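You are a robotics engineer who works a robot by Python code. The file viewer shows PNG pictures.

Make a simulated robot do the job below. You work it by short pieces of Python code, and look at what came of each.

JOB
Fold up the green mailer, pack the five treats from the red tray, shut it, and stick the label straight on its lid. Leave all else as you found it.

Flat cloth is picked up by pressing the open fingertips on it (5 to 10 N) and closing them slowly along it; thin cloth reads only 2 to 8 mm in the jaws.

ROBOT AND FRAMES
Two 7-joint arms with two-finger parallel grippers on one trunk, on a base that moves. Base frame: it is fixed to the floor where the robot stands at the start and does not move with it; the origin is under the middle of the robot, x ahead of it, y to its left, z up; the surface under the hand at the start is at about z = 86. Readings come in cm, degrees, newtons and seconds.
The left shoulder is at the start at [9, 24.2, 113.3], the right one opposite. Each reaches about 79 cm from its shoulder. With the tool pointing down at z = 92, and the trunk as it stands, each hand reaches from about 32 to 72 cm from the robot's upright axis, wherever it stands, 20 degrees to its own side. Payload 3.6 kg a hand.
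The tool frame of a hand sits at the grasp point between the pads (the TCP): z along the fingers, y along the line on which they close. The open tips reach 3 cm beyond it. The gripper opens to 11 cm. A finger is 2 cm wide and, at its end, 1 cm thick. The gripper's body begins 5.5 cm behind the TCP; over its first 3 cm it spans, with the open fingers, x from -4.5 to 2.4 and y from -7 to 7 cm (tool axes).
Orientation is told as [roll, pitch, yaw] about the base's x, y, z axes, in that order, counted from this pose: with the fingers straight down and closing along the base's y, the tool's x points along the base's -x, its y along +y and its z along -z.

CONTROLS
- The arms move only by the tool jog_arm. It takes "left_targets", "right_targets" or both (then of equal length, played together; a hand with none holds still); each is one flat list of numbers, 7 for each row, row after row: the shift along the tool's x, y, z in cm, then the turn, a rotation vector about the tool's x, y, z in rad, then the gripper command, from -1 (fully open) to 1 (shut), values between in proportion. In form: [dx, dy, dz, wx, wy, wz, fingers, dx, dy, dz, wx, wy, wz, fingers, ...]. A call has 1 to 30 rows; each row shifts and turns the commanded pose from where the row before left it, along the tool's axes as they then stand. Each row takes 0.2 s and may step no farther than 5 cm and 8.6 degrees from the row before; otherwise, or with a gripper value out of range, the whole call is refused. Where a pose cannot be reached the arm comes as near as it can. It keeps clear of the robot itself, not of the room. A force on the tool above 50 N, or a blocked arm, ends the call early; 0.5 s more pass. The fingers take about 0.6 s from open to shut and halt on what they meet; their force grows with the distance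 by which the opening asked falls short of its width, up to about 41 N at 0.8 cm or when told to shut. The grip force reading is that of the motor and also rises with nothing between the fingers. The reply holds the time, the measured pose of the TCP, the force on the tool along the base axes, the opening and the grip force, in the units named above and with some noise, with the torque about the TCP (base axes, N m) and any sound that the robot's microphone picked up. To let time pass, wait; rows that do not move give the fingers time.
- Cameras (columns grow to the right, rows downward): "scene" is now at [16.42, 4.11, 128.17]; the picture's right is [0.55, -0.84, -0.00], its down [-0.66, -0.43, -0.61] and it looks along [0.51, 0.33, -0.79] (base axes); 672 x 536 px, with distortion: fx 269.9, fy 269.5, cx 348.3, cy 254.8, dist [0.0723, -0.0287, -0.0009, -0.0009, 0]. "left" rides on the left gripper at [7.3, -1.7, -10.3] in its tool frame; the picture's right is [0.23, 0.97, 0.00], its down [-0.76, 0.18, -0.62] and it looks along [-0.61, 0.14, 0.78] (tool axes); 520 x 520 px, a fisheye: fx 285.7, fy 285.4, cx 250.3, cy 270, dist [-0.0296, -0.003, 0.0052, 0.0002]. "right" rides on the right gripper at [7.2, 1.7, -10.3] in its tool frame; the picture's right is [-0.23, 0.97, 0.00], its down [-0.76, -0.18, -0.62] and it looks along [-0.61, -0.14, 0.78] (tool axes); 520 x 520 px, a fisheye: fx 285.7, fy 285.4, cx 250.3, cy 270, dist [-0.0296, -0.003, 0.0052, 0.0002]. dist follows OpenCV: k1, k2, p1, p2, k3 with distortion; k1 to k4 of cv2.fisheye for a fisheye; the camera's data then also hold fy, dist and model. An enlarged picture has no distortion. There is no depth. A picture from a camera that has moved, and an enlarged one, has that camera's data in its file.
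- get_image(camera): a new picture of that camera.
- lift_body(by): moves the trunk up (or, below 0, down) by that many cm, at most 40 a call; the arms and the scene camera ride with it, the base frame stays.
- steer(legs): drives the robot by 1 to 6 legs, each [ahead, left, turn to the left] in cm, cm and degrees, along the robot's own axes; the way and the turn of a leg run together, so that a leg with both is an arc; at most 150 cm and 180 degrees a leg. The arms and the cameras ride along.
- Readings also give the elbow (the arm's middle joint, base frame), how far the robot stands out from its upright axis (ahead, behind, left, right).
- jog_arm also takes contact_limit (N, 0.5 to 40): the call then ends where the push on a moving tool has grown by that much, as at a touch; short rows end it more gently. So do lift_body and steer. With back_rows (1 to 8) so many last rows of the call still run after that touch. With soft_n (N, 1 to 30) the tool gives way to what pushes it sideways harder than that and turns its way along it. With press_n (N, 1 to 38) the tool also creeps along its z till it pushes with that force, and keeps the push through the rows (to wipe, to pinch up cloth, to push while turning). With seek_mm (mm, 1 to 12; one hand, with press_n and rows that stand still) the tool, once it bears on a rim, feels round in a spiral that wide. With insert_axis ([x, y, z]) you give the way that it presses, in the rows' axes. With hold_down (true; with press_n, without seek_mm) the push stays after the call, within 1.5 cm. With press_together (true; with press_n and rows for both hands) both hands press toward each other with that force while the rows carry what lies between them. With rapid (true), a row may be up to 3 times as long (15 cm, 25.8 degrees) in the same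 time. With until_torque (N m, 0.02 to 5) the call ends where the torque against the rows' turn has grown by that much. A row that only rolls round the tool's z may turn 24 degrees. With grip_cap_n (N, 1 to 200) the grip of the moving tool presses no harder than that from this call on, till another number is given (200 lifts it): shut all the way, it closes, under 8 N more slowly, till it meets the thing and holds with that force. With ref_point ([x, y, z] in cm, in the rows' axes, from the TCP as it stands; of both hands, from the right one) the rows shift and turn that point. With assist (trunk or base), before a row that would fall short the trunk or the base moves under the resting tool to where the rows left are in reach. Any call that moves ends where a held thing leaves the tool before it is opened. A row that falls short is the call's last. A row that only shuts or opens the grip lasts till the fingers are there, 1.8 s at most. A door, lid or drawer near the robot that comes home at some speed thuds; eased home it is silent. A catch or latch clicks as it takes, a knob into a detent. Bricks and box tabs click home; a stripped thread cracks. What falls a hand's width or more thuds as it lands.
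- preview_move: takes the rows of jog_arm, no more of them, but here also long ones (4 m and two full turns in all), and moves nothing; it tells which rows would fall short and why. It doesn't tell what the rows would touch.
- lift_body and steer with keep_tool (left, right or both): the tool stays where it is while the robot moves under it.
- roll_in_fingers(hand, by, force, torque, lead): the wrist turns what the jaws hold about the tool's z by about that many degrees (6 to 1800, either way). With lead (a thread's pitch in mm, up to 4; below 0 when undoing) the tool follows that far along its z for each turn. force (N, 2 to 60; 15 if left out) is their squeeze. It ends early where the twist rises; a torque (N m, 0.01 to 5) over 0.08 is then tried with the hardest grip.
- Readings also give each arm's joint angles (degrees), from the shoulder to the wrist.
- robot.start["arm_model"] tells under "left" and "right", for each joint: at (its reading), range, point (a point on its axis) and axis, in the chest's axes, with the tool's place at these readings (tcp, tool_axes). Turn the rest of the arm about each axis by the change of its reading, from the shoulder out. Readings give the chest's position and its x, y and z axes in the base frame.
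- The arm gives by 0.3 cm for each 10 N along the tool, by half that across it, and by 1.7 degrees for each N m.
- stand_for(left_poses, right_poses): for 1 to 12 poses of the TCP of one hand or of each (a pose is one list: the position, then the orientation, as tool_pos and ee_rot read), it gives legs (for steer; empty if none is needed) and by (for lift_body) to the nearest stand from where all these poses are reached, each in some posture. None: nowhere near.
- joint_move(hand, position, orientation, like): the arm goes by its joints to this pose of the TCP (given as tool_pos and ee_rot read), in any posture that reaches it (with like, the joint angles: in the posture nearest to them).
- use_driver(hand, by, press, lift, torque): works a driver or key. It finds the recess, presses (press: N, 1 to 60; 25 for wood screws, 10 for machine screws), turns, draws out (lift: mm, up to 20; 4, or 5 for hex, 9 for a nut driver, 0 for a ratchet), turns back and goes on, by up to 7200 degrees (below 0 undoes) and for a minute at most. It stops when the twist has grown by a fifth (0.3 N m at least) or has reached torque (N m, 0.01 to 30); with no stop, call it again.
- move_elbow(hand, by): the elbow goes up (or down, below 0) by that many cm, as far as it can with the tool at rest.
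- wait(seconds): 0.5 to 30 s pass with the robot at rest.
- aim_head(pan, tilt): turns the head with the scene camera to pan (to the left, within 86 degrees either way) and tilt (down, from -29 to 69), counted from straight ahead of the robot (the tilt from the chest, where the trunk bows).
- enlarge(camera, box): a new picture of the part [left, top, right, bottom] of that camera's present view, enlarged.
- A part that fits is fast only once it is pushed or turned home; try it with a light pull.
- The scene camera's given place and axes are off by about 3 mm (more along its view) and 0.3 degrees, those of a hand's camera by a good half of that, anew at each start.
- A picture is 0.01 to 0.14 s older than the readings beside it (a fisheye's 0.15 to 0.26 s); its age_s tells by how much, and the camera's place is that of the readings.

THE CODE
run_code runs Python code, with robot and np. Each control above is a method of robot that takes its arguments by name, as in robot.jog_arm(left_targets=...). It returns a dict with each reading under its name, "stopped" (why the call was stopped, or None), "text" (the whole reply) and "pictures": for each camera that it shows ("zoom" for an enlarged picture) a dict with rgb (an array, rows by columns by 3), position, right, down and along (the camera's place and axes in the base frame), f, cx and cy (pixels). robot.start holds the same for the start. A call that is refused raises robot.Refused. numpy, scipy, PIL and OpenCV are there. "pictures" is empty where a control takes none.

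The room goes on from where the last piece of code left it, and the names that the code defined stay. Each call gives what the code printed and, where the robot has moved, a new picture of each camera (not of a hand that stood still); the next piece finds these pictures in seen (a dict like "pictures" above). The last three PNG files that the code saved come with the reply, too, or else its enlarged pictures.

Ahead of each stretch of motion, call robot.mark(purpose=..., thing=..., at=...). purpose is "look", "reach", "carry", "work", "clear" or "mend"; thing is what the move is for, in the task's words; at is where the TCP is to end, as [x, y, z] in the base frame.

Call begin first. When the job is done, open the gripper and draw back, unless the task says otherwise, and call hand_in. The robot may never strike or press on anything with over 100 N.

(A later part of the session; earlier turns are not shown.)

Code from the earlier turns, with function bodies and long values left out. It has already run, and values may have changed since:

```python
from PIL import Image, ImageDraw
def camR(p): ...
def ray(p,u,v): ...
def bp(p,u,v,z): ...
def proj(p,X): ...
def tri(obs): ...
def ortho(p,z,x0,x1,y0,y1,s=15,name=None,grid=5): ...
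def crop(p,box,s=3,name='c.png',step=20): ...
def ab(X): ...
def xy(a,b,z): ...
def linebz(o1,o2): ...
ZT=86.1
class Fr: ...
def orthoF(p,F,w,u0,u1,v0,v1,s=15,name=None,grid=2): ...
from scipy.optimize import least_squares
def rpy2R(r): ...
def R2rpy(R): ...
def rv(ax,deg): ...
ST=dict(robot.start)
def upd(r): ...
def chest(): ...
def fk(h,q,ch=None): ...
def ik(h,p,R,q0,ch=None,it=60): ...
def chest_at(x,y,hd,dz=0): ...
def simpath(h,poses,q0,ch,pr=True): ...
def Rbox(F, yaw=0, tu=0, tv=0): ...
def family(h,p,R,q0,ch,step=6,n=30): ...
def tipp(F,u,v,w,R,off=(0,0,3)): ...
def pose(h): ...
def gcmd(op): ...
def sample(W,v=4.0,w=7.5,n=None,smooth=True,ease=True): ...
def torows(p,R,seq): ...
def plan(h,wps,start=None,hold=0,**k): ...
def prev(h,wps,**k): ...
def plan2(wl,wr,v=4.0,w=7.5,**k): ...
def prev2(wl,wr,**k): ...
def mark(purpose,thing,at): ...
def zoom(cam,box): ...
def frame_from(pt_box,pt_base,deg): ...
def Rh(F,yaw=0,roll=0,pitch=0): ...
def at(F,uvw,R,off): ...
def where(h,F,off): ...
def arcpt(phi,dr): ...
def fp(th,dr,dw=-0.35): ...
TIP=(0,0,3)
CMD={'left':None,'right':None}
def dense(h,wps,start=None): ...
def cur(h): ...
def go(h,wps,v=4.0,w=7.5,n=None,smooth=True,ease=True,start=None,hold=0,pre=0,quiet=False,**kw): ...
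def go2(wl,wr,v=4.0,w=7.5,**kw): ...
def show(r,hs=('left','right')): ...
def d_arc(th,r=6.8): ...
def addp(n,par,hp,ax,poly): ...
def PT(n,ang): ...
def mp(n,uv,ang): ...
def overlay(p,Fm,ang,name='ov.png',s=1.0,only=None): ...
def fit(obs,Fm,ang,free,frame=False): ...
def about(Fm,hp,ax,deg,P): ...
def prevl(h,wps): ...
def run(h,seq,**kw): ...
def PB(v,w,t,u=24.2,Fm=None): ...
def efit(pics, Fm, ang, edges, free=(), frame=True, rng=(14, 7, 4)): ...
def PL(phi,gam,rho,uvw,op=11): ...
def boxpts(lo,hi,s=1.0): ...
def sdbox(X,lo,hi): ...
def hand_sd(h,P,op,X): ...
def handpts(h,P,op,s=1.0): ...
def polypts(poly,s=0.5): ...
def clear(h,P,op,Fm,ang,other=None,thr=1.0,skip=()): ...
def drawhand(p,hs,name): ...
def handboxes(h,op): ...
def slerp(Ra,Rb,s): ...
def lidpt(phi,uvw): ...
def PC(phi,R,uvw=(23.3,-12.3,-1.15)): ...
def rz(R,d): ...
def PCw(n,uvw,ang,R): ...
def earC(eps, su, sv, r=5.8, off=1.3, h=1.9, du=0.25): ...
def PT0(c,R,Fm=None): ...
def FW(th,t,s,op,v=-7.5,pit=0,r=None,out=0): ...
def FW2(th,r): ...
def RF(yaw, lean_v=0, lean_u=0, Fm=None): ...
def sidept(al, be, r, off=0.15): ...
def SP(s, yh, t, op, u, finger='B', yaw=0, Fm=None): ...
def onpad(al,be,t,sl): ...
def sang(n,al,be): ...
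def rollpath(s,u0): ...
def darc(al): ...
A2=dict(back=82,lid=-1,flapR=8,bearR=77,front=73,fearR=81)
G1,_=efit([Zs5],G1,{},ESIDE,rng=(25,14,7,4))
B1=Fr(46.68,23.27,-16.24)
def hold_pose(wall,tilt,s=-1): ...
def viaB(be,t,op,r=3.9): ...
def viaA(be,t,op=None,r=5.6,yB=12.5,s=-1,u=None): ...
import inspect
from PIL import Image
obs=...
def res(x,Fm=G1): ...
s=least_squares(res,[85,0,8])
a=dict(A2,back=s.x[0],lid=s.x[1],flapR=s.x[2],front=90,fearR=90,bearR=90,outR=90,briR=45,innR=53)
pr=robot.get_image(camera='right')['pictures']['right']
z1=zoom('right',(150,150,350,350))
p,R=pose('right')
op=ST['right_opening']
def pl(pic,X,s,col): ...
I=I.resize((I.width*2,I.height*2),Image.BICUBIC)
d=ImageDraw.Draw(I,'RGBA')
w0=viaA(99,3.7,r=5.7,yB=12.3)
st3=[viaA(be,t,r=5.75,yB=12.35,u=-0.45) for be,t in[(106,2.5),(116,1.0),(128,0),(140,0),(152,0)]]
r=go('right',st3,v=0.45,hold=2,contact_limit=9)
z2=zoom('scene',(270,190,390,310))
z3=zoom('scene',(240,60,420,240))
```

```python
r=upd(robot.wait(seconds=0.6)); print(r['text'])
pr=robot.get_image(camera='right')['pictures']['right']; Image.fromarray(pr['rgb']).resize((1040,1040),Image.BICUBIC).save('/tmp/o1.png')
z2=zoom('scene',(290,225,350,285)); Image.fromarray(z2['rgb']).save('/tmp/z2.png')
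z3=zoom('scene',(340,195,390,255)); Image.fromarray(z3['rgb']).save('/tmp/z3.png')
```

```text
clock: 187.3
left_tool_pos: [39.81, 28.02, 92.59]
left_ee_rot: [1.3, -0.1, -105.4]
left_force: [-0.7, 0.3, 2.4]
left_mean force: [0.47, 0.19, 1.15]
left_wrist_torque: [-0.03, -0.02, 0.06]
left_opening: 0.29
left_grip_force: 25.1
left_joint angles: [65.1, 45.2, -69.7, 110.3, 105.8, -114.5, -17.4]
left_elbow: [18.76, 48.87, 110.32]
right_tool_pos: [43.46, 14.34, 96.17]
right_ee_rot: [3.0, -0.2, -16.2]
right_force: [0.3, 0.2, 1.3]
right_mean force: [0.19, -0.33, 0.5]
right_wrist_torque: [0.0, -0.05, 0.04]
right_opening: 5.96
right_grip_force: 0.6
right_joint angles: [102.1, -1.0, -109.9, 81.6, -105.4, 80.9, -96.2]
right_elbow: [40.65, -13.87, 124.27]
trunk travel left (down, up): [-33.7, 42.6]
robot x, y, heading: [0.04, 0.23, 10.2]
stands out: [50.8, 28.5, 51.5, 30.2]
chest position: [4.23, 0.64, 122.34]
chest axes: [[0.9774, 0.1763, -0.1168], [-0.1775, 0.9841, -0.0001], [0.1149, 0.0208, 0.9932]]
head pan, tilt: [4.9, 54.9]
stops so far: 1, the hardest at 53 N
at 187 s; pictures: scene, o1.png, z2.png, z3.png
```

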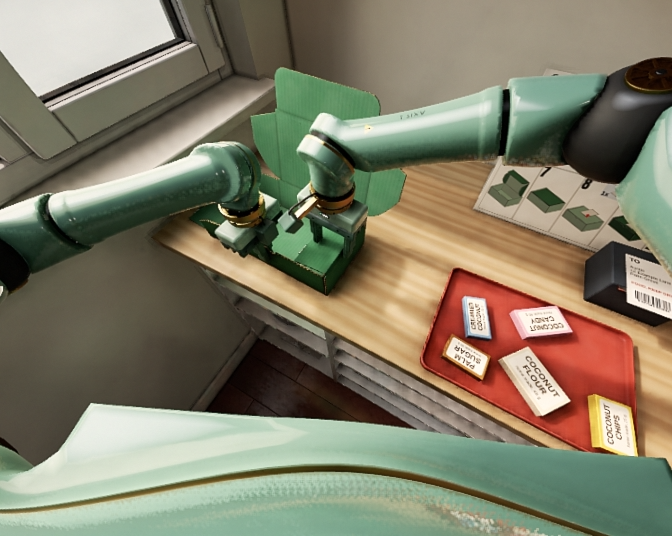

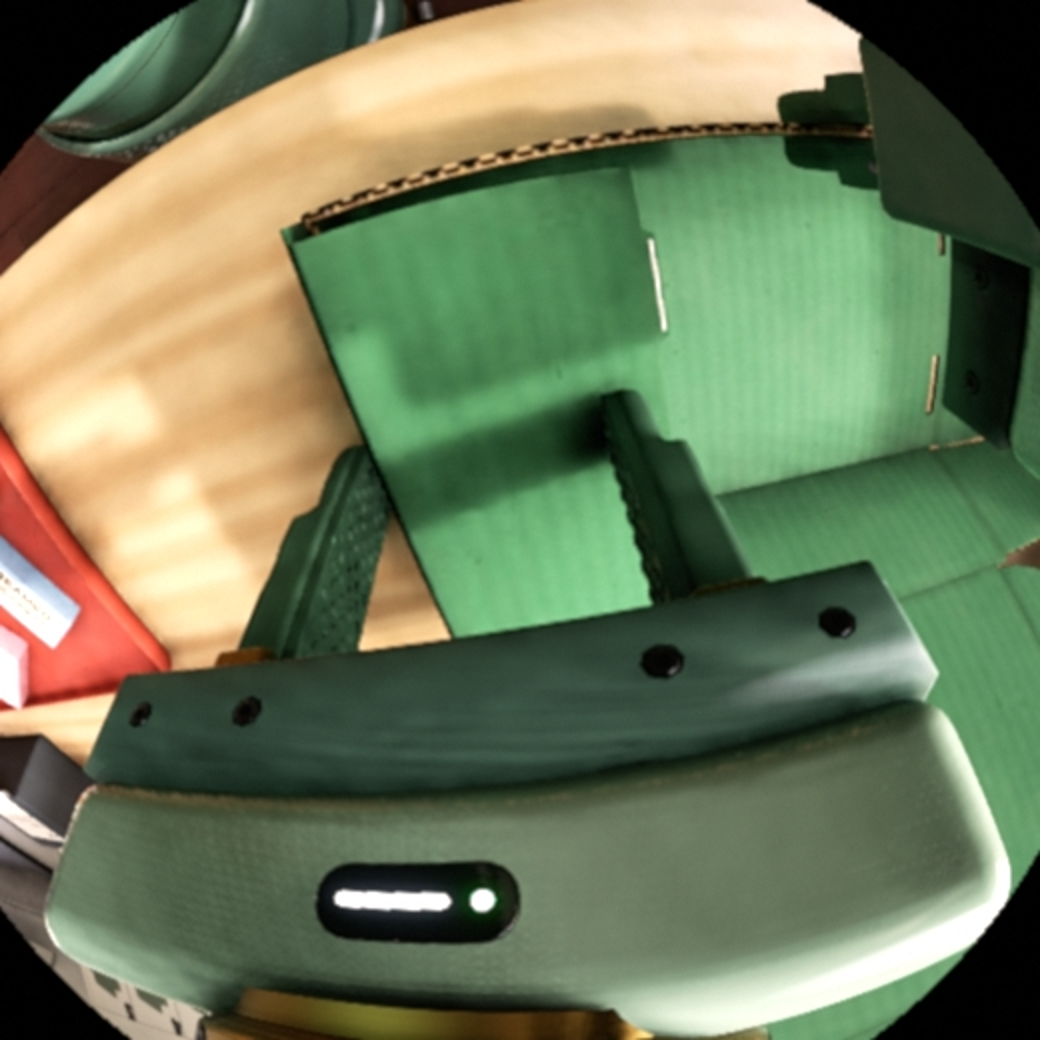

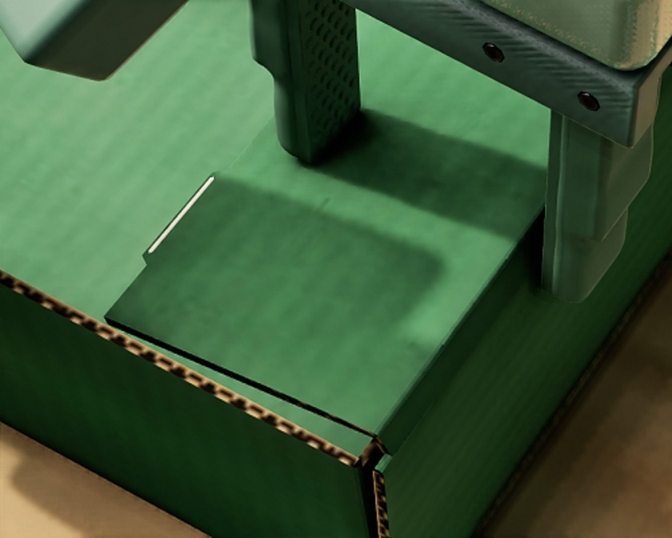

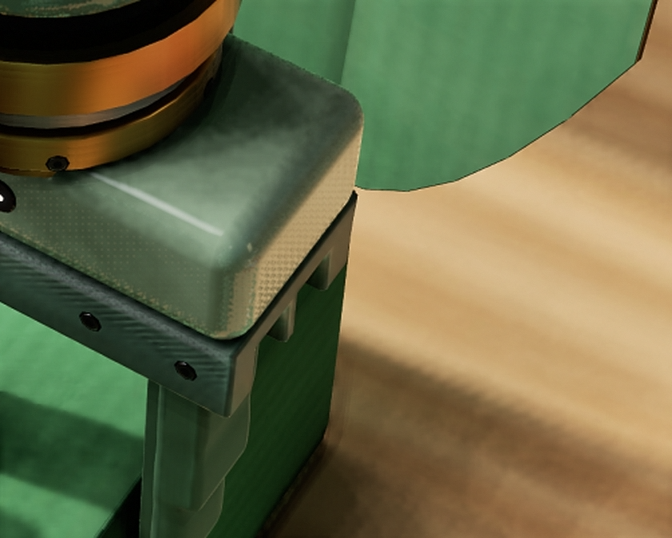

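```python
CMD['left']=None; CMD['right']=None
pl0,Rl0=pose('left'); print(np.round(B1.inv(pl0),2))
Rk=RF(-90,lean_v=-26)
LK=[(pl0,Rl0,2.0),(pl0+np.array([0,0,4.8]),Rl0,3.0),(B1(np.array([-2.0,4.5,12.0])),Rk,11.0)]
a=dict(A2,back=82,lid=-3,front=86,fearR=90,bearR=90,outR=89,briR=52,innR=52)
seq=prev('left',LK,v=2.5)
for s in seq: print(np.round(B1.inv(s[0]),1),round(s[2],1),clear('left',s[:2],s[2],B1,a,other=('right',pose('right'),6.0),thr=0.8))
out=simpath('left',[s[:2] for s in seq],ST['left_joint angles'],chest()); print(out)
```

```text
[-7.92  2.64  6.49]
left 8 rows: every row is in reach
[-7.9  2.6  6.5] 1.3 ['fB/front 0.3', 'sB/front 0.2']
[-7.9  2.6  7.4] 2.3 ['fB/front 0.7', 'sB/front 0.6']
[-7.9  2.6 10.6] 2.8 []
[-7.7  2.7 11.5] 4.2 []
[-6.6  3.  11.8] 6.4 []
[-4.7  3.6 11.9] 8.6 []
[-2.9  4.2 12. ] 10.2 []
[-2.   4.5 12. ] 11.0 []
left err 0.0 max 0.0 [  65.   45.  -70.  110.  106. -114.  -18.] elbow [  8.  51. 110.] wrist [ 32.  36. 112.]
left err 0.0 max 0.0 [  66.   46.  -70.  111.  107. -115.  -17.] elbow [  8.  51. 111.] wrist [ 32.  36. 112.]
left err 0.0 max 0.0 [  71.   46.  -70.  112.  113. -119.  -14.] elbow [  8.  52. 113.] wrist [ 32.  36. 116.]
left err 0.0 max 0.0 [  71.   47.  -68.  111.  117. -117.  -17.] elbow [  8.  52. 113.] wrist [ 33.  37. 117.]
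left err 0.0 max 0.0 [  70.   47.  -65.  105.  121. -115.  -24.] elbow [  8.  52. 113.] wrist [ 34.  40. 117.]
left err 0.0 max 0.0 [  69.   44.  -62.   97.  126. -114.  -31.] elbow [  9.  51. 112.] wrist [ 36.  43. 116.]
left err 0.0 max 0.0 [  69.   42.  -60.   89.  130. -114.  -36.] elbow [ 10.  51. 112.] wrist [ 38.  45. 116.]
left err 0.0 max 0.0 [  69.   40.  -60.   84.  131. -115.  -39.] elbow [ 11.  50. 112.] wrist [ 39.  46. 115.]
[array([  64.88,   45.33,  -69.51,  110.16,  105.54, -114.25,  -17.95]), array([  66.14,   45.58,  -69.58,  110.74,  107.23, -115.21,  -17.  ]), array([  70.89,   46.31,  -69.91,  112.39,  113.44, -118.54,  -13.7 ]), array([  71.01,   47.02,  -67.94,  110.95,  116.87, -117.26,  -16.63]), array([  69.6 ,   46.59,  -64.57,  105.33,  121.03, -114.65,  -23.69]), array([  68.98,   44.32,  -61.92,   96.83,  125.76, -113.62,  -30.86]), array([  69.11,   41.52,  -60.37,   88.7 ,  129.63, -114.  ,  -36.14]), array([  69.33,   39.94,  -59.74,   84.43,  131.49, -114.51,  -38.55])]
at 187 s; pictures: scene
```

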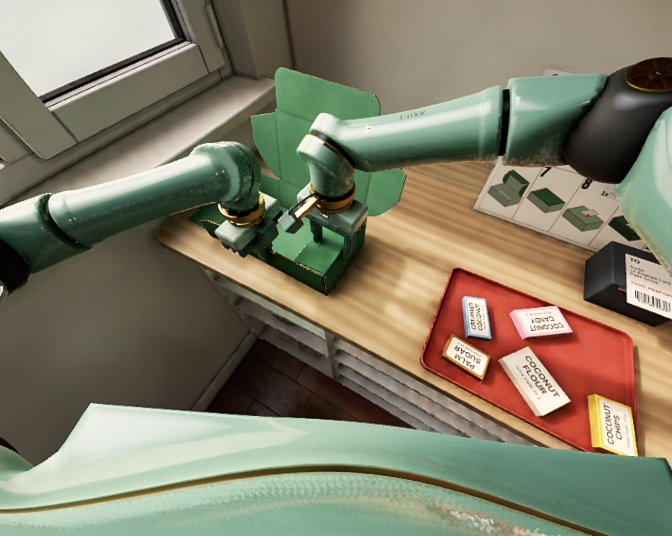

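```python
mark('look','green mailer: what blocks the right inner panel',LK[-1][0])
r=go('left',LK,v=2.2,hold=2); show(r,('right',))
pl_=robot.get_image(camera='left')['pictures']['left']; Image.fromarray(pl_['rgb']).resize((1040,1040),Image.BICUBIC).save('/tmp/o1.png')
c=proj(pl_,B1(np.array([[0,-10,3.0]])))[0]; print(c)
z1=zoom('left',(c[0]-110,c[1]-110,c[0]+110,c[1]+110)); Image.fromarray(z1['rgb']).resize((1040,1040),Image.BICUBIC).save('/tmp/z1.png')
```

```text
t 189.9 stopped: None
  left [46.09, 28.01, 98.12] [-0.2, -26.2, -106.4] F [-0.5, 0.5, 0.2] T [-0.03, -0.01, 0.02] op 10.98 gf 0.2 
     q [70.0, 39.6, -60.6, 83.9, 132.0, -114.3, -38.7] elb [ 11.  50. 112.]
  * left_mean force [0.59, -0.06, 0.24]
  * right_mean force [-0.16, -0.42, 1.18]
  * stops so far 1, the hardest at 53 N
   rows 11 miss [ 0.07 -0.14  0.02] 0.4 deg
t 189.9 stopped: None
  right [43.44, 14.35, 96.17] [3.0, -0.2, -16.2] F [0.0, -0.4, 0.7] T [0.0, -0.03, 0.0] op 5.92 gf 0.0 
     q [102.1, -0.9, -109.9, 81.6, -105.4, 80.8, -96.2] elb [ 43.  -5. 124.]
  * left_mean force [0.59, -0.06, 0.24]
  * right_mean force [-0.16, -0.42, 1.18]
  * stops so far 1, the hardest at 53 N
[249.33 246.62]
at 190 s; pictures: scene, left, o1.png, z1.png
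```

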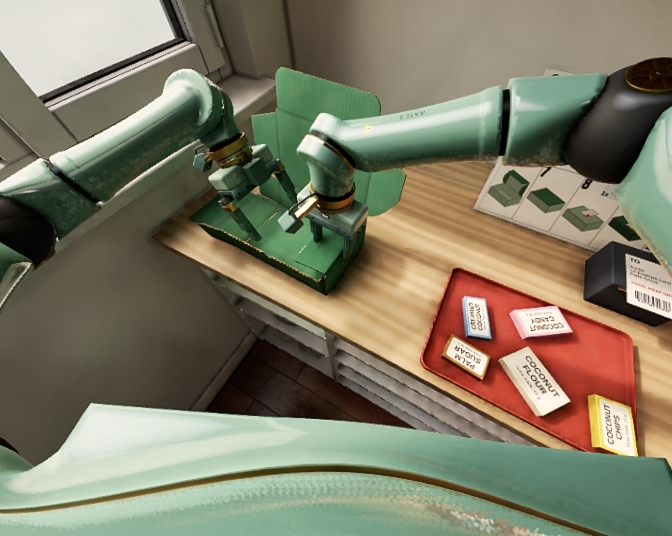

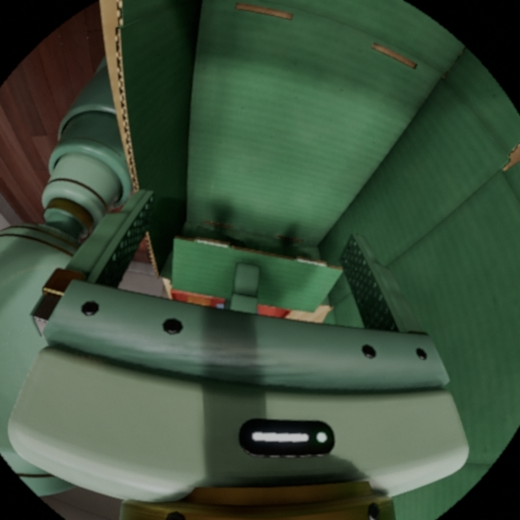

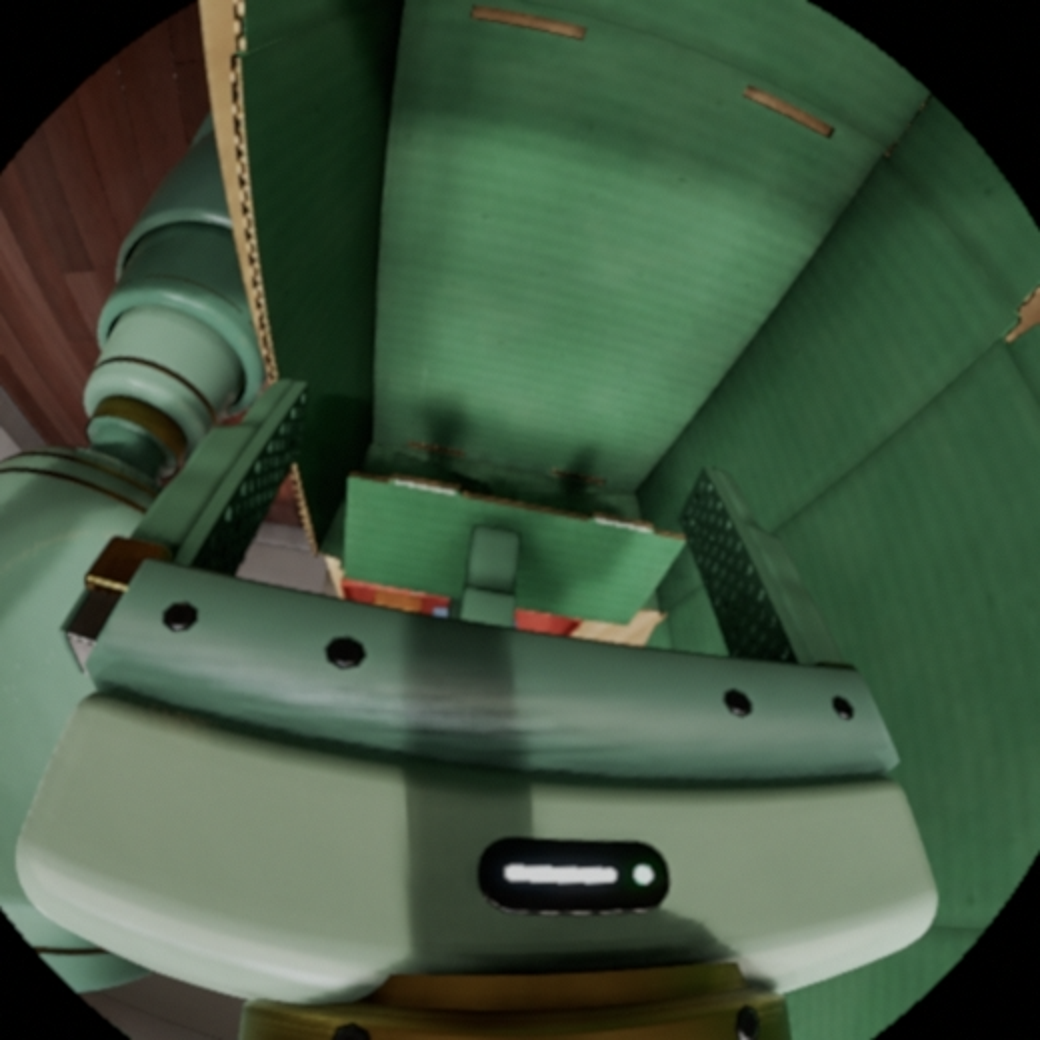

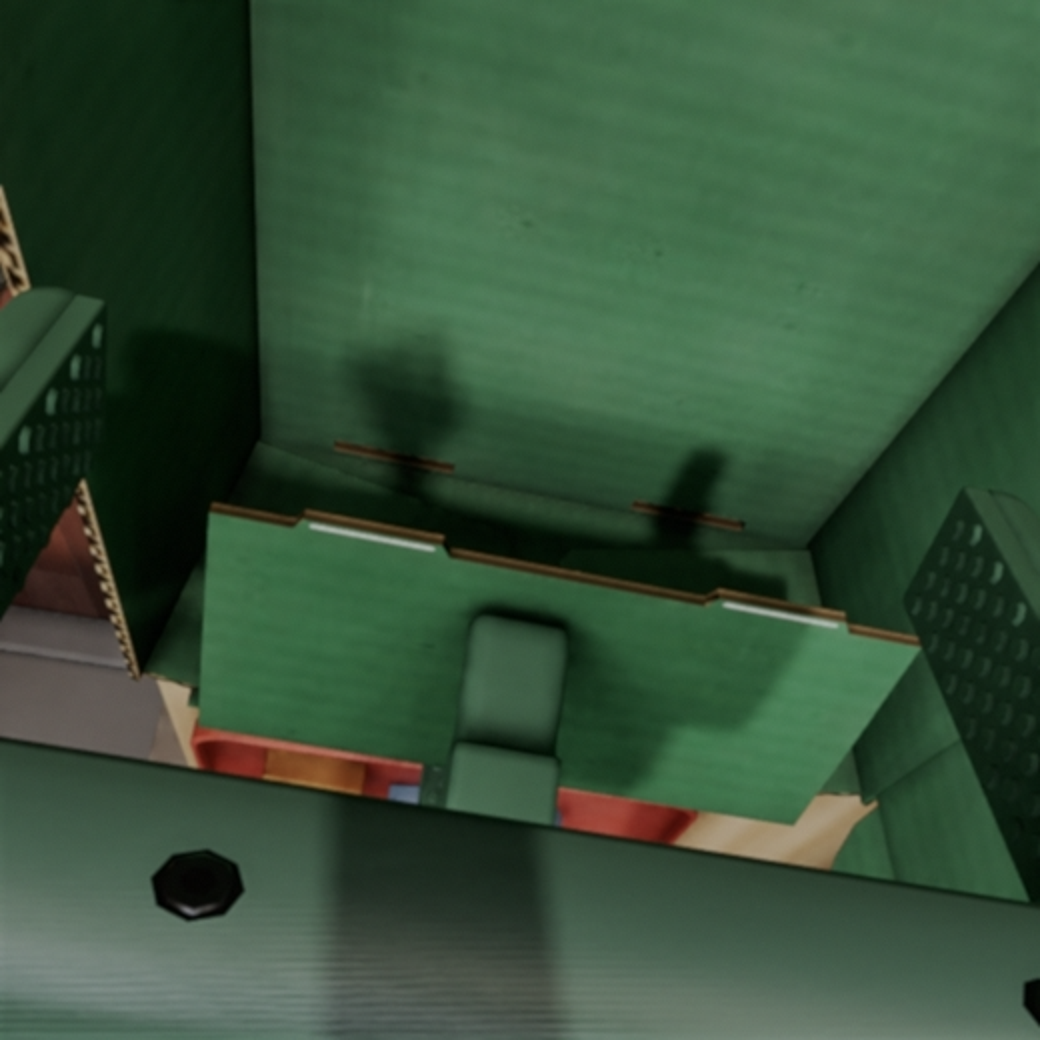

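```python
zA=zoom('left',(160,205,260,305)); zB=zoom('left',(255,215,355,315))
def enh(p,name,s=2,g=0.6,k=2.0):
    x=p['rgb'].astype(float)/255; x=np.clip(x*k,0,1)**g
    q=dict(p); q['rgb']=(x*255).astype(np.uint8); Image.fromarray(q['rgb']).resize((int(x.shape[1]*s),int(x.shape[0]*s)),Image.BICUBIC).save(name); return q
eA=enh(zA,'/tmp/z1.png'); eB=enh(zB,'/tmp/z2.png')
zs=zoom('scene',(190,170,390,310)); Image.fromarray(zs['rgb']).resize((1344,int(zs['rgb'].shape[0]*2)),Image.BICUBIC).save('/tmp/z3.png')
```

```text
at 190 s; pictures: z1.png, z2.png, z3.png
```

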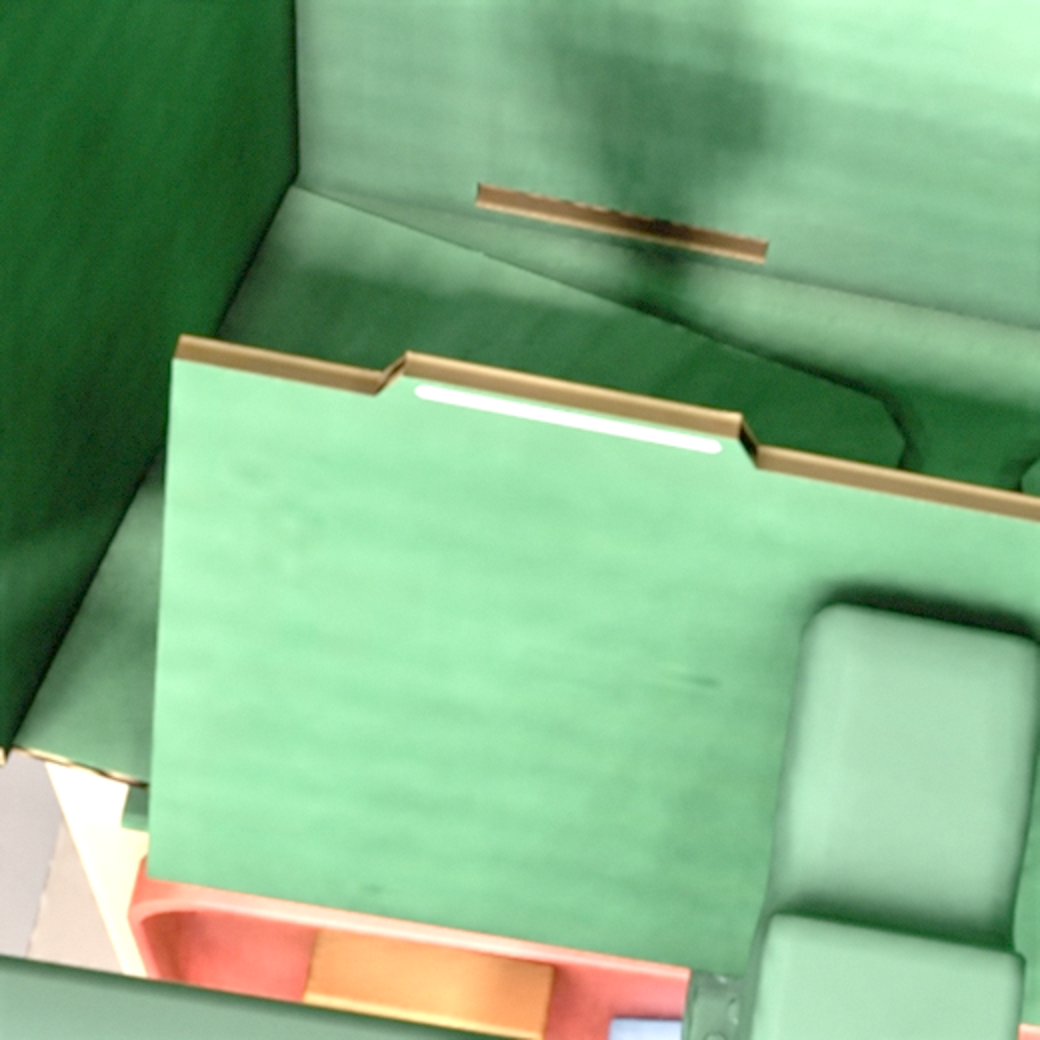

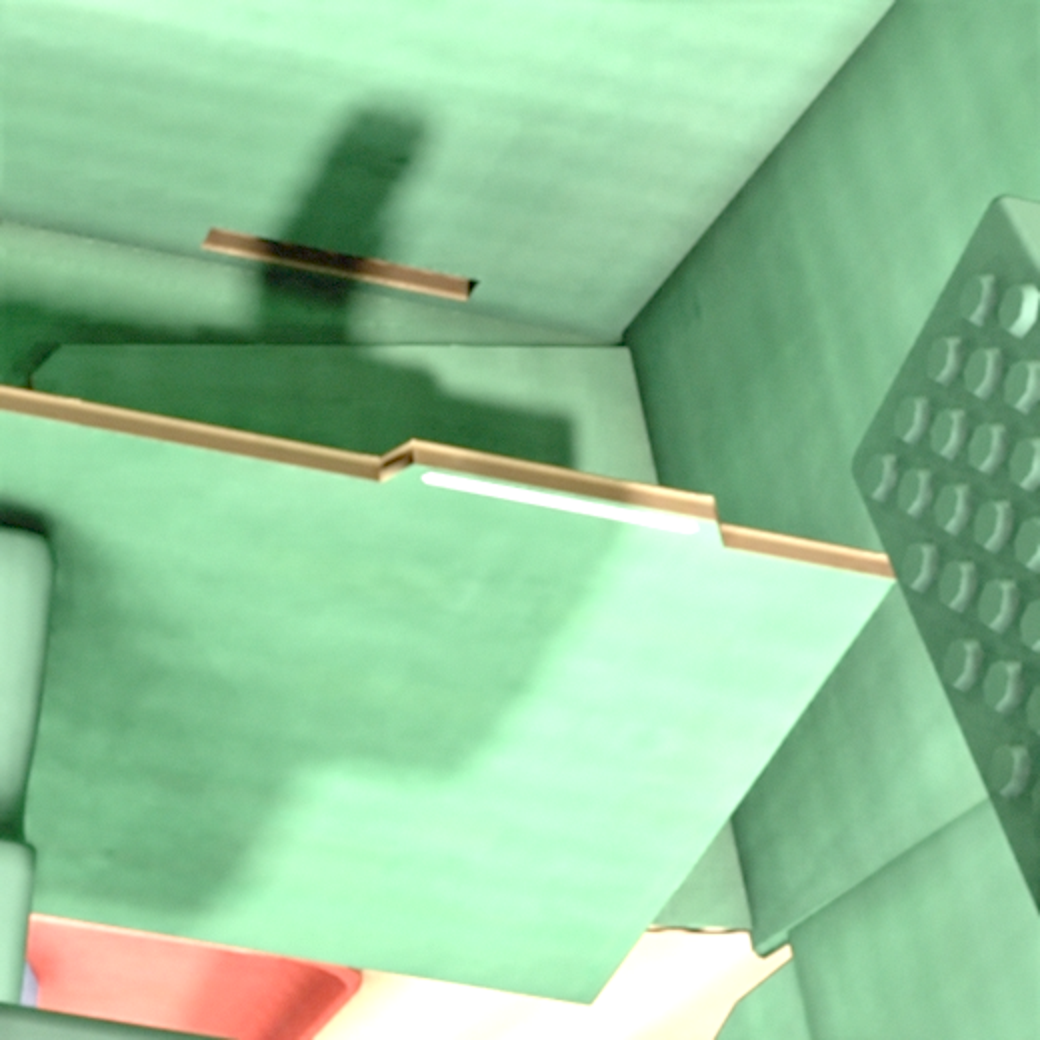

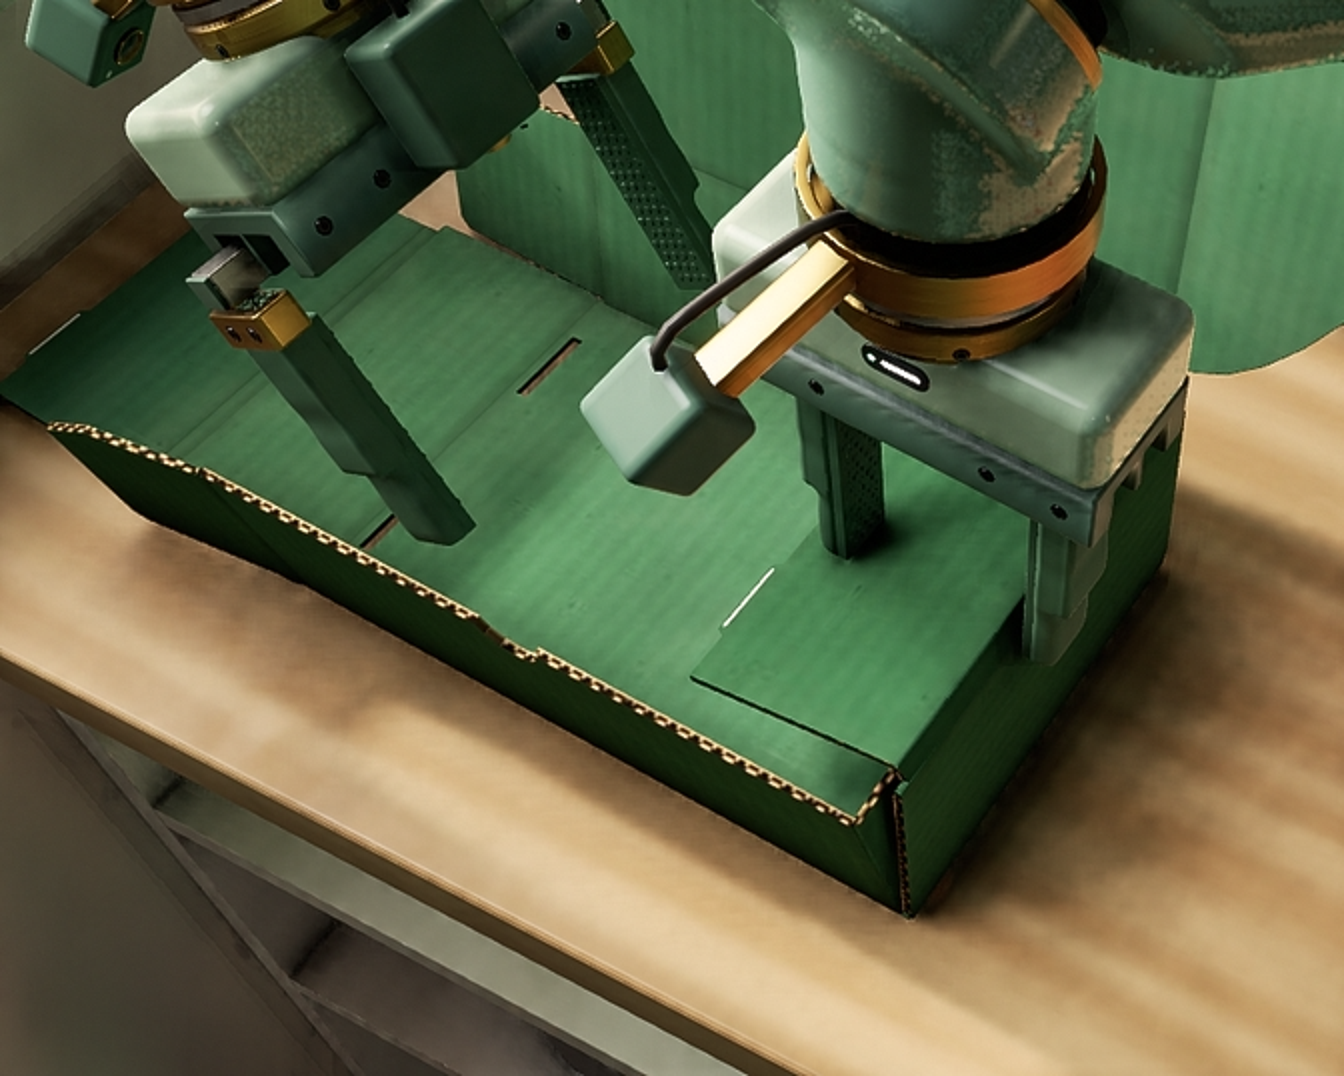

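```python
def P3(pic,px,h,Fm=None):
    Fm=Fm or B1; return Fm.inv(bp(pic,px[0],px[1],ZT+h))
zl=zoom('left',(139,136,359,356))
print('scene: FR bottom',np.round(P3(zs,(912/2,916/2),0.1),2),'BR bottom',np.round(P3(zs,(1163/2,572/2),0.1),2),'FL bottom',np.round(P3(zs,(300/2,582/2),0.1),2))
print('scene: front wall top R',np.round(P3(zs,(852/2,822/2),7.55),2),'top L',np.round(P3(zs,(203/2,470/2),7.55),2),'outer wall front top',np.round(P3(zs,(899/2,793/2),8.0),2),'panel end front',np.round(P3(zs,(692/2,678/2),6.8),2))
print('scene: slot L back',np.round(P3(zs,(577/2,340/2),0.28),2),np.round(P3(zs,(520/2,393/2),0.28),2))
for nm,pic,px,h in[('slotF0',zA,(478,185),0.28),('slotF1',zA,(768,240),0.28),('slotB0',zB,(210,228),0.28),('slotB1',zB,(478,280),0.28),('cornerF',zA,(297,185),0.3),('cornerB',zB,(625,345),0.3),('front top R',zA,(12,748),7.55),('back top R',zB,(752,930),7.6),('outer top F',zA,(124,828),8.0),('apex F',zA,(150,878),8.5),('apex B',zB,(593,1002),8.5),('end F',zA,(174,360),6.8),('end B',zB,(893,577),6.8)]:
    print('left',nm,np.round(P3(pic,(px[0]/2,px[1]/2),h),2))
pr=robot.get_image(camera='right')['pictures']['right']; zr=zoom('right',(110,40,240,170)); Image.fromarray(zr['rgb']).resize((1040,1040),Image.BICUBIC).save('/tmp/z1.png')
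for nm,k in(('A',1),('B',-1)): print(nm,np.round(where('right',B1,(0,k*ST['right_opening']/2,3)),2))
```

```text
scene: FR bottom [ -7.19 -11.84   0.1 ] BR bottom [  8.11 -11.89   0.1 ] FL bottom [-7.63 13.07  0.1 ]
scene: front wall top R [ -8.55 -11.42   7.55] top L [-8.82 12.5   7.55] outer wall front top [ -7.36 -12.16   8.  ] panel end front [-6.77 -4.51  6.8 ]
scene: slot L back [ 6.02 12.24  0.28] [ 2.85 12.28  0.28]
left slotF0 [ -5.24 -10.93   0.28]
left slotF1 [ -2.   -10.85   0.28]
left slotB0 [  3.02 -10.86   0.28]
left slotB1 [  6.26 -10.81   0.28]
left cornerF [ -7.22 -11.61   0.3 ]
left cornerB [  8.4  -11.51   0.3 ]
left front top R [ -8.55 -11.43   7.55]
left back top R [  9.68 -11.12   7.6 ]
left outer top F [ -7.39 -11.92   8.  ]
left apex F [ -7.02 -11.85   8.5 ]
left apex B [  8.11 -11.71   8.5 ]
left end F [-6.83 -4.49  6.8 ]
left end B [ 7.72 -4.36  6.8 ]
A [-0.61 -6.36  7.23]
B [ -0.6  -12.27   6.92]
at 190 s; pictures: z1.png
```

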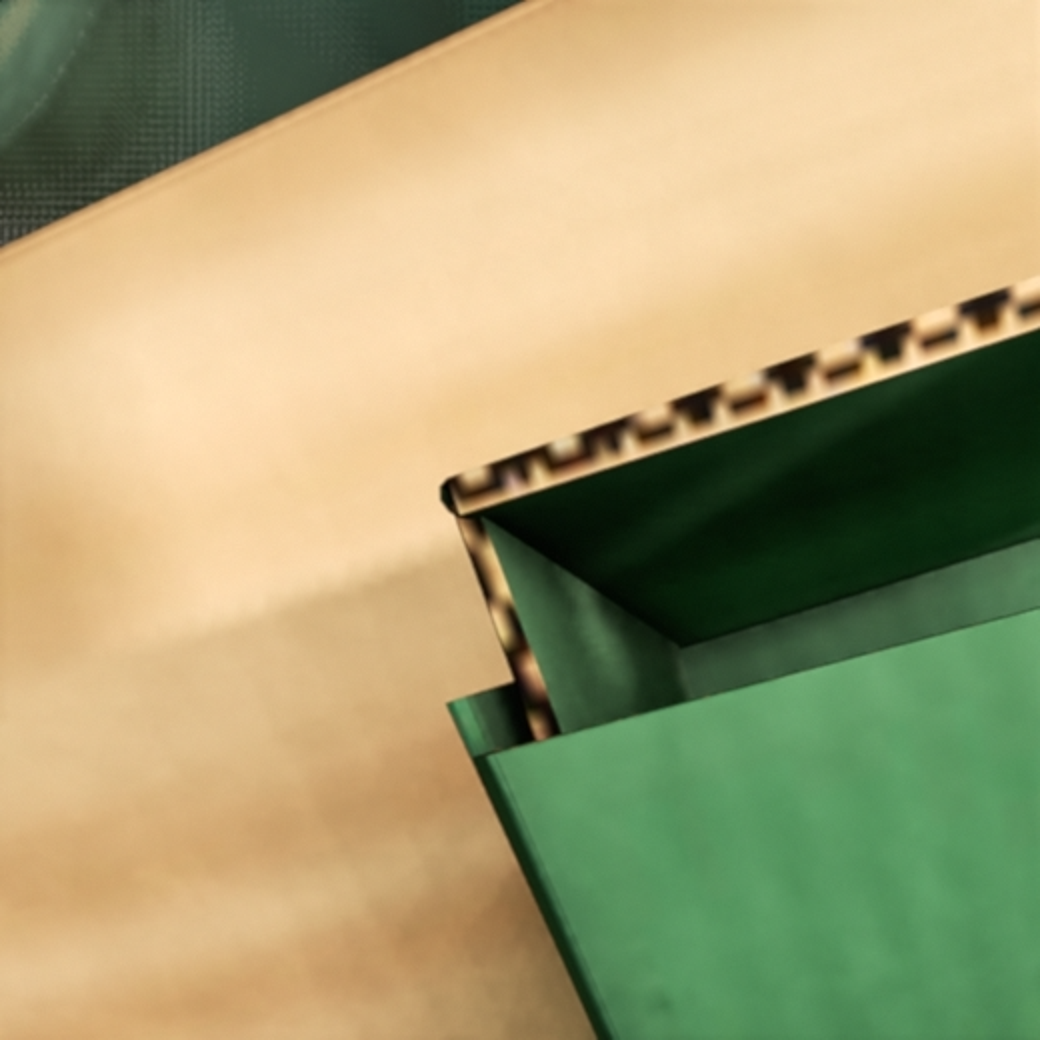

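```python
for nm,px,h in[('front top outer',(446,485),7.55),('outer top front',(448,703),8.0),('apex F',(493,753),8.5),('corner inner bottom',(680,647),0.3),('ear top at wall edge',(520,660),7.7)]:
    print('right',nm,np.round(P3(zr,(px[0]/2,px[1]/2),h),2))
print('tri front top',np.round(B1.inv(tri([(zr,230,250),(zs,426,411),(zA,6,374)])),2) if False else '')
for nm,L in[('front top',[(zr,229,252),(zs,427,411),(zA,5,375)]),('outer top',[(zr,224,351),(zs,450,396),(zA,62,414)]),('apex',[(zr,246,376),(zs,448,383),(zA,75,439)])]:
    X=tri(L); X=X[0] if isinstance(X,tuple) else X; print(nm,np.round(B1.inv(X),2))
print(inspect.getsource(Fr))
```

```text
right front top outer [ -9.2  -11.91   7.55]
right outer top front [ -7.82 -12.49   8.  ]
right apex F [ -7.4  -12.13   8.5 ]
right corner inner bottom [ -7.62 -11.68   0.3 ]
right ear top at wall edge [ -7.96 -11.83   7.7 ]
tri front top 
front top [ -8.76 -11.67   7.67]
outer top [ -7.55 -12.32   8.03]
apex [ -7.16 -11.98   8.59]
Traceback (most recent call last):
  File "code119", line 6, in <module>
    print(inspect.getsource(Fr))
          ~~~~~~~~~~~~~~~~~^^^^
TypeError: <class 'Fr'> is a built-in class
at 190 s; pictures: none, as the robot has not moved
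```

```python
o=B1(np.array([0.35,0.28,0])); B2=Fr(o[0],o[1],B1.deg+0.3)
A3=dict(A2,back=81,lid=-3,flapR=5,front=81,fearR=90,bearR=90,outR=88,briR=52,innR=53)
def DG(c,yaw,t,op,Fm=None):
    Fm=Fm or B2; R=Rh(Fm,yaw,t); return (at(Fm,(c[0],-c[1],c[2]),R,(-1,op/2,3)),R,op)
print('A back corner now',np.round(where('right',B2,(-1,ST['right_opening']/2,3)),2))
uA=where('right',B2,(-1,ST['right_opening']/2,3))[0]
cA=(uA,8.0,7.72)
R1=[DG(cA,0,3,4.45)]
R2=[DG(cA,y,3+6*min(1,-y/55),min(11,4.45+6.55*(-y/42))) for y in(-6,-12,-18,-24,-30,-36,-42,-48,-54,-60)]
Rk2=RF(-90,lean_v=-26,Fm=B2)
LS=[(B2(np.array([2.5,15.5,24.0])),Rk2,6.0),(B2(np.array([11.6,18.2,27.6])),Rk2,4.5),(at(B2,(11.6,13.9,17.9),Rk2,TIP),Rk2,4.5)]
CMD['left']=None; CMD['right']=None
seqL=prev('left',LS,v=3.0)
for s in seqL: print(np.round(B2.inv(s[0]),1),round(s[2],1),clear('left',s[:2],s[2],B2,A3,other=('right',pose('right'),6.0),thr=1.0))
simpath('left',[s[:2] for s in LS],ST['left_joint angles'],chest())
seqR=prev('right',R1+R2,v=1.0,w=5)
for s in R1+R2: print(np.round(B2.inv(s[0]),1),round(s[2],1),clear('right',s[:2],s[2],B2,A3,other=('left',LS[-1][:2],4.5),thr=0.8))
simpath('right',[s[:2] for s in R2[::3]],ST['right_joint angles'],chest())
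z3=zoom('scene',(200,60,420,260)); overlay(z3,B2,A3,'/tmp/o3.png',1.5,only=['lid','flapL','flapR','tuck','back','bearL'])
```

```text
A back corner now [ 0.01 -6.64  7.23]
left 14 rows: left hand would fall short: row 8, 9, 10 (row 8: the arm is stretched; short by 1.1 cm and 0.0 degrees; no clear posture reaches the last pose from here; it does with the base 10.0 cm ahead and 0.0 to the left; it does with the tool turned by [15.0, -24.0, 9.0] degrees about the base axes; with assist the robot looks for a place from which the rows are in reach)
[-2.3  5.  12.9] 10.7 []
[-2.3  7.  14.8] 10.1 []
[-2.   9.4 17.1] 9.2 []
[-1.3 11.6 19.2] 8.4 []
[-0.3 13.4 21.1] 7.6 []
[ 1.1 14.8 22.7] 6.7 []
[ 2.7 15.6 24.1] 6.0 []
[ 5.5 16.4 25.5] 5.5 []
[ 8.9 17.4 26.8] 5.1 []
[11.3 18.1 27.5] 4.7 []
[11.6 18.  27.2] 4.5 []
[11.8 17.  24.8] 4.5 []
[11.7 15.8 22. ] 4.5 []
[11.6 15.2 20.6] 4.5 []
left err 0.0 max 0.0 [  93.   29.  -64.   40.  150. -141.  -46.] elbow [ 18.  47. 122.] wrist [ 45.  57. 127.]
left err 18.2 max 18.2 [ 115.   12.  -12.    3.   58. -109.  -89.] elbow [ 20.  41. 134.] wrist [ 43.  57. 142.]
left err 9.3 max 14.4 [  80.    8.    9.   41.   75. -153.  -52.] elbow [ 22.  41. 116.] wrist [ 45.  57. 125.]
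right 15 rows: every row is in reach
[ -1.  -10.4  10.6] 4.5 ['fB/fearR 0.5', 'fB/outR 0.0', 'fB/briR 0.0', 'fA/innR 0.2', 'fB/innR 0.6']
[ -1.3 -10.8  10.5] 5.4 ['fB/outR 0.7', 'fB/briR 0.8', 'fA/innR 0.2']
[ -1.7 -11.1  10.5] 6.3 ['fA/innR 0.2']
[ -2.1 -11.4  10.4] 7.3 ['fA/innR 0.2']
[ -2.7 -11.6  10.3] 8.2 ['fA/innR 0.2']
[ -3.3 -11.7  10.2] 9.1 ['fA/innR 0.2']
[ -4.  -11.7  10.1] 10.1 ['fA/innR 0.2']
[ -4.6 -11.7  10. ] 11 ['fA/innR 0.2']
[ -5.  -11.2   9.9] 11 ['fA/innR 0.2']
[ -5.4 -10.7   9.8] 11 ['fA/innR 0.2']
[ -5.6 -10.1   9.8] 11 ['fA/innR 0.2']
right err 0.0 max 0.0 [ 103.    1. -109.   86. -107.   81.  -88.] elbow [ 43.  -6. 124.] wrist [ 39.  21. 116.]
right err 0.0 max 0.0 [ 102.    3. -109.   92. -112.   80.  -64.] elbow [ 43.  -7. 124.] wrist [ 37.  20. 115.]
right err 0.0 max 0.0 [ 101.    1. -108.   95. -118.   82.  -40.] elbow [ 43.  -6. 124.] wrist [ 34.  20. 115.]
right err 0.0 max 0.0 [ 100.   -3. -107.   92. -121.   86.  -22.] elbow [ 42.  -4. 123.] wrist [ 32.  22. 115.]
at 190 s; pictures: scene, o3.png
```

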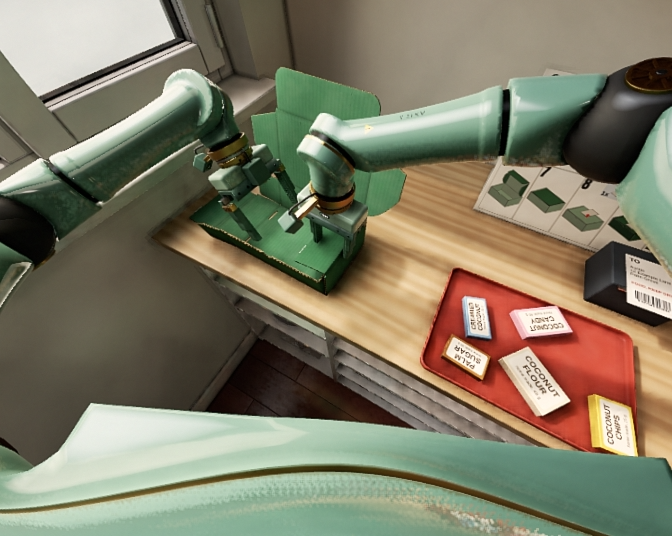

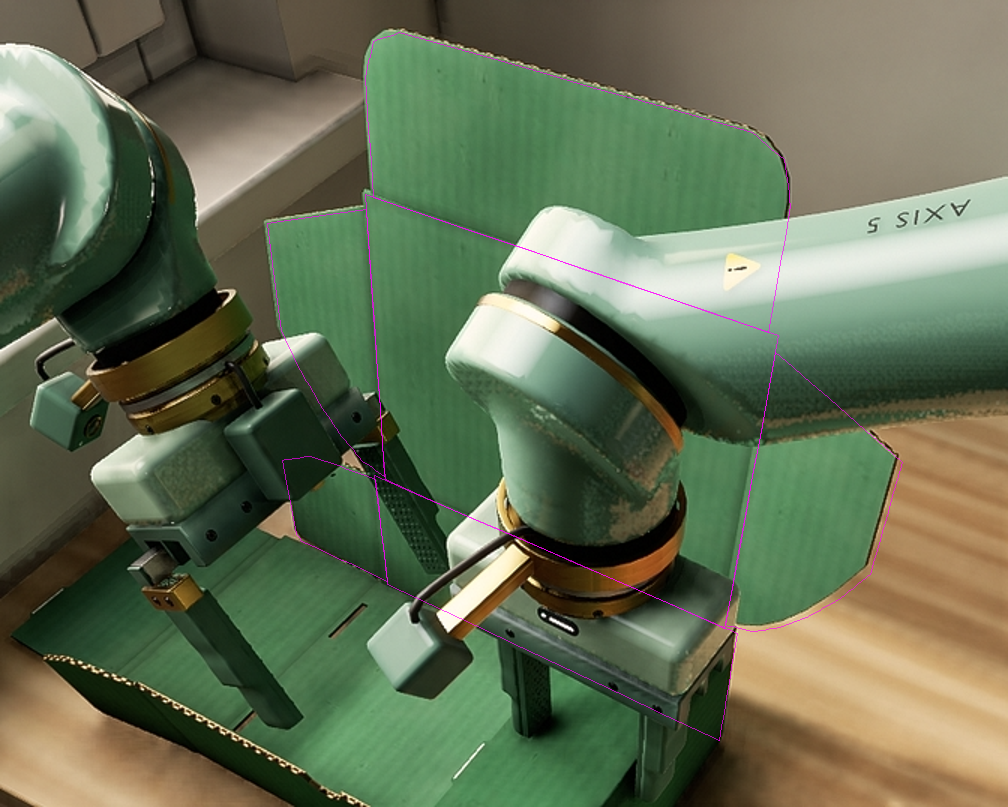

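```python
print(np.round(mp('flapL',np.array([[29.0,14.9]]),A3),2))
Rk2=RF(-90,lean_v=-12,lean_u=22,Fm=B2)
def hookL(u,h=21.0,v=14.9,op=4.6,dep=2.6):
    # the far finger's pad passes through (u,v,h) at dep above its tip
    return (at(B2,(u,v,h),Rk2,(0,op/2,3-dep)),Rk2,op)
H0=hookL(12.9)
LS=[(B2(np.array([1.0,12.5,22.0])),RF(-90,lean_v=-18,lean_u=12,Fm=B2),6.5),(H0[0]+B2.R@np.array([-3.0,1.3,5.6]),Rk2,4.6),(H0[0]+B2.R@np.array([-0.6,0.7,3.6]),Rk2,4.6),H0]
seqL=prev('left',LS,v=2.6)
for s in seqL: print(np.round(B2.inv(s[0]),1),round(s[2],1),clear('left',s[:2],s[2],B2,A3,other=('right',pose('right'),6.0),thr=1.2))
simpath('left',[s[:2] for s in LS],ST['left_joint angles'],chest())
A4=dict(A3,back=90,lid=7,flapL=6,front=90)
X=mp('flapL',np.array([[29.0,14.9]]),A4)[0]; print(np.round(X,2)); H1=hookL(X[0]+0.14,X[2]+0.1,X[1])
print(clear('left',H1[:2],4.6,B2,A4,other=('right',R2[-1][:2],11),thr=1.5), clear('right',R2[-1][:2],11,B2,A4,thr=2))
```

```text
[[11.89 14.9  20.91]]
left 14 rows: every row is in reach
[-2.3  4.7 12.8] 10.7 []
[-2.2  6.  14.3] 10.1 []
[-1.9  7.7 16.3] 9.3 []
[-1.3  9.2 18.1] 8.5 []
[-0.5 10.6 19.7] 7.7 []
[ 0.4 11.9 21.2] 6.9 []
[ 1.6 13.  22.6] 6.3 []
[ 3.3 14.2 24.1] 5.7 []
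[ 5.3 15.3 25.4] 5.2 []
[ 7.3 16.2 26.1] 4.7 []
[ 9.3 16.1 25.2] 4.6 []
[10.3 15.4 23.2] 4.6 []
[10.6 15.1 21.4] 4.6 ['fA/flapL 1.1']
[10.6 15.  20.5] 4.6 ['fA/flapL 0.8', 'sA/flapL 0.8']
left err 0.0 max 0.0 [  81.   41.  -55.   76.  130. -119.  -45.] elbow [ 12.  51. 117.] wrist [ 39.  52. 126.]
left err 0.0 max 0.0 [  86.   32.  -50.   60.  116. -114.  -59.] elbow [ 16.  49. 119.] wrist [ 43.  53. 129.]
left err 0.0 max 0.0 [  86.   27.  -50.   52.  111. -111.  -63.] elbow [ 18.  47. 119.] wrist [ 45.  53. 127.]
left err 0.0 max 0.0 [  82.   26.  -50.   53.  107. -106.  -66.] elbow [ 18.  47. 117.] wrist [ 46.  52. 124.]
[ 5.9  14.88 21.15]
['fA/flapL -0.0', 'sA/flapL 0.2'] ['fB/outR 1.8', 'fA/innR 0.2']
at 190 s; pictures: scene
```

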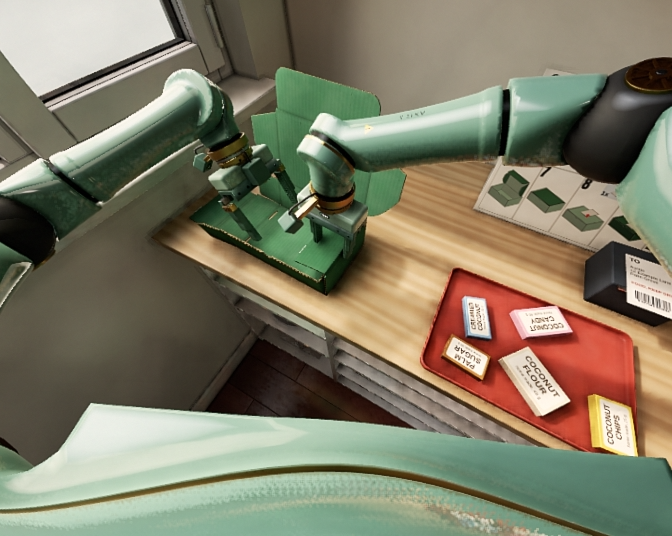

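```python
mark('reach','green mailer: lid, to hold the back wall upright',H0[0])
r=go('left',LS,v=2.6,hold=1)
assert not r['stopped']
mark('mend','green mailer: right side wall, finger round the front corner',R2[-1][0])
r=go('right',R1,v=0.45,hold=1,contact_limit=10)
print('A corner',np.round(where('right',B2,(-1,ST['right_opening']/2,3)),2))
z2=zoom('scene',(270,190,390,310)); Image.fromarray(z2['rgb']).save('/tmp/z2.png')
```

```text
t 193.4 stopped: None
  left [61.22, 35.04, 106.75] [22.3, -10.8, -110.4] F [0.1, -0.4, -0.2] T [0.04, -0.07, 0.0] op 4.68 gf 0.0 
     q [82.5, 26.8, -50.7, 53.7, 107.4, -105.7, -65.5] elb [ 18.  47. 117.]
  * stops so far 1, the hardest at 53 N
   rows 15 miss [-0.2   0.11  0.15] 0.4 deg
t 194.1 stopped: None
  right [43.48, 13.83, 96.91] [2.9, 0.5, -16.3] F [-0.5, 0.2, 1.2] T [0.03, -0.02, 0.01] op 4.47 gf 0.1 
     q [102.8, 0.3, -109.5, 83.2, -104.9, 81.2, -96.2] elb [ 43.  -5. 125.]
  * stops so far 1, the hardest at 53 N
   rows 3 miss [0.19 0.1  0.21] 0.6 deg
A corner [ 0.15 -7.86  7.92]
at 194 s; pictures: scene, right, left, z2.png
```

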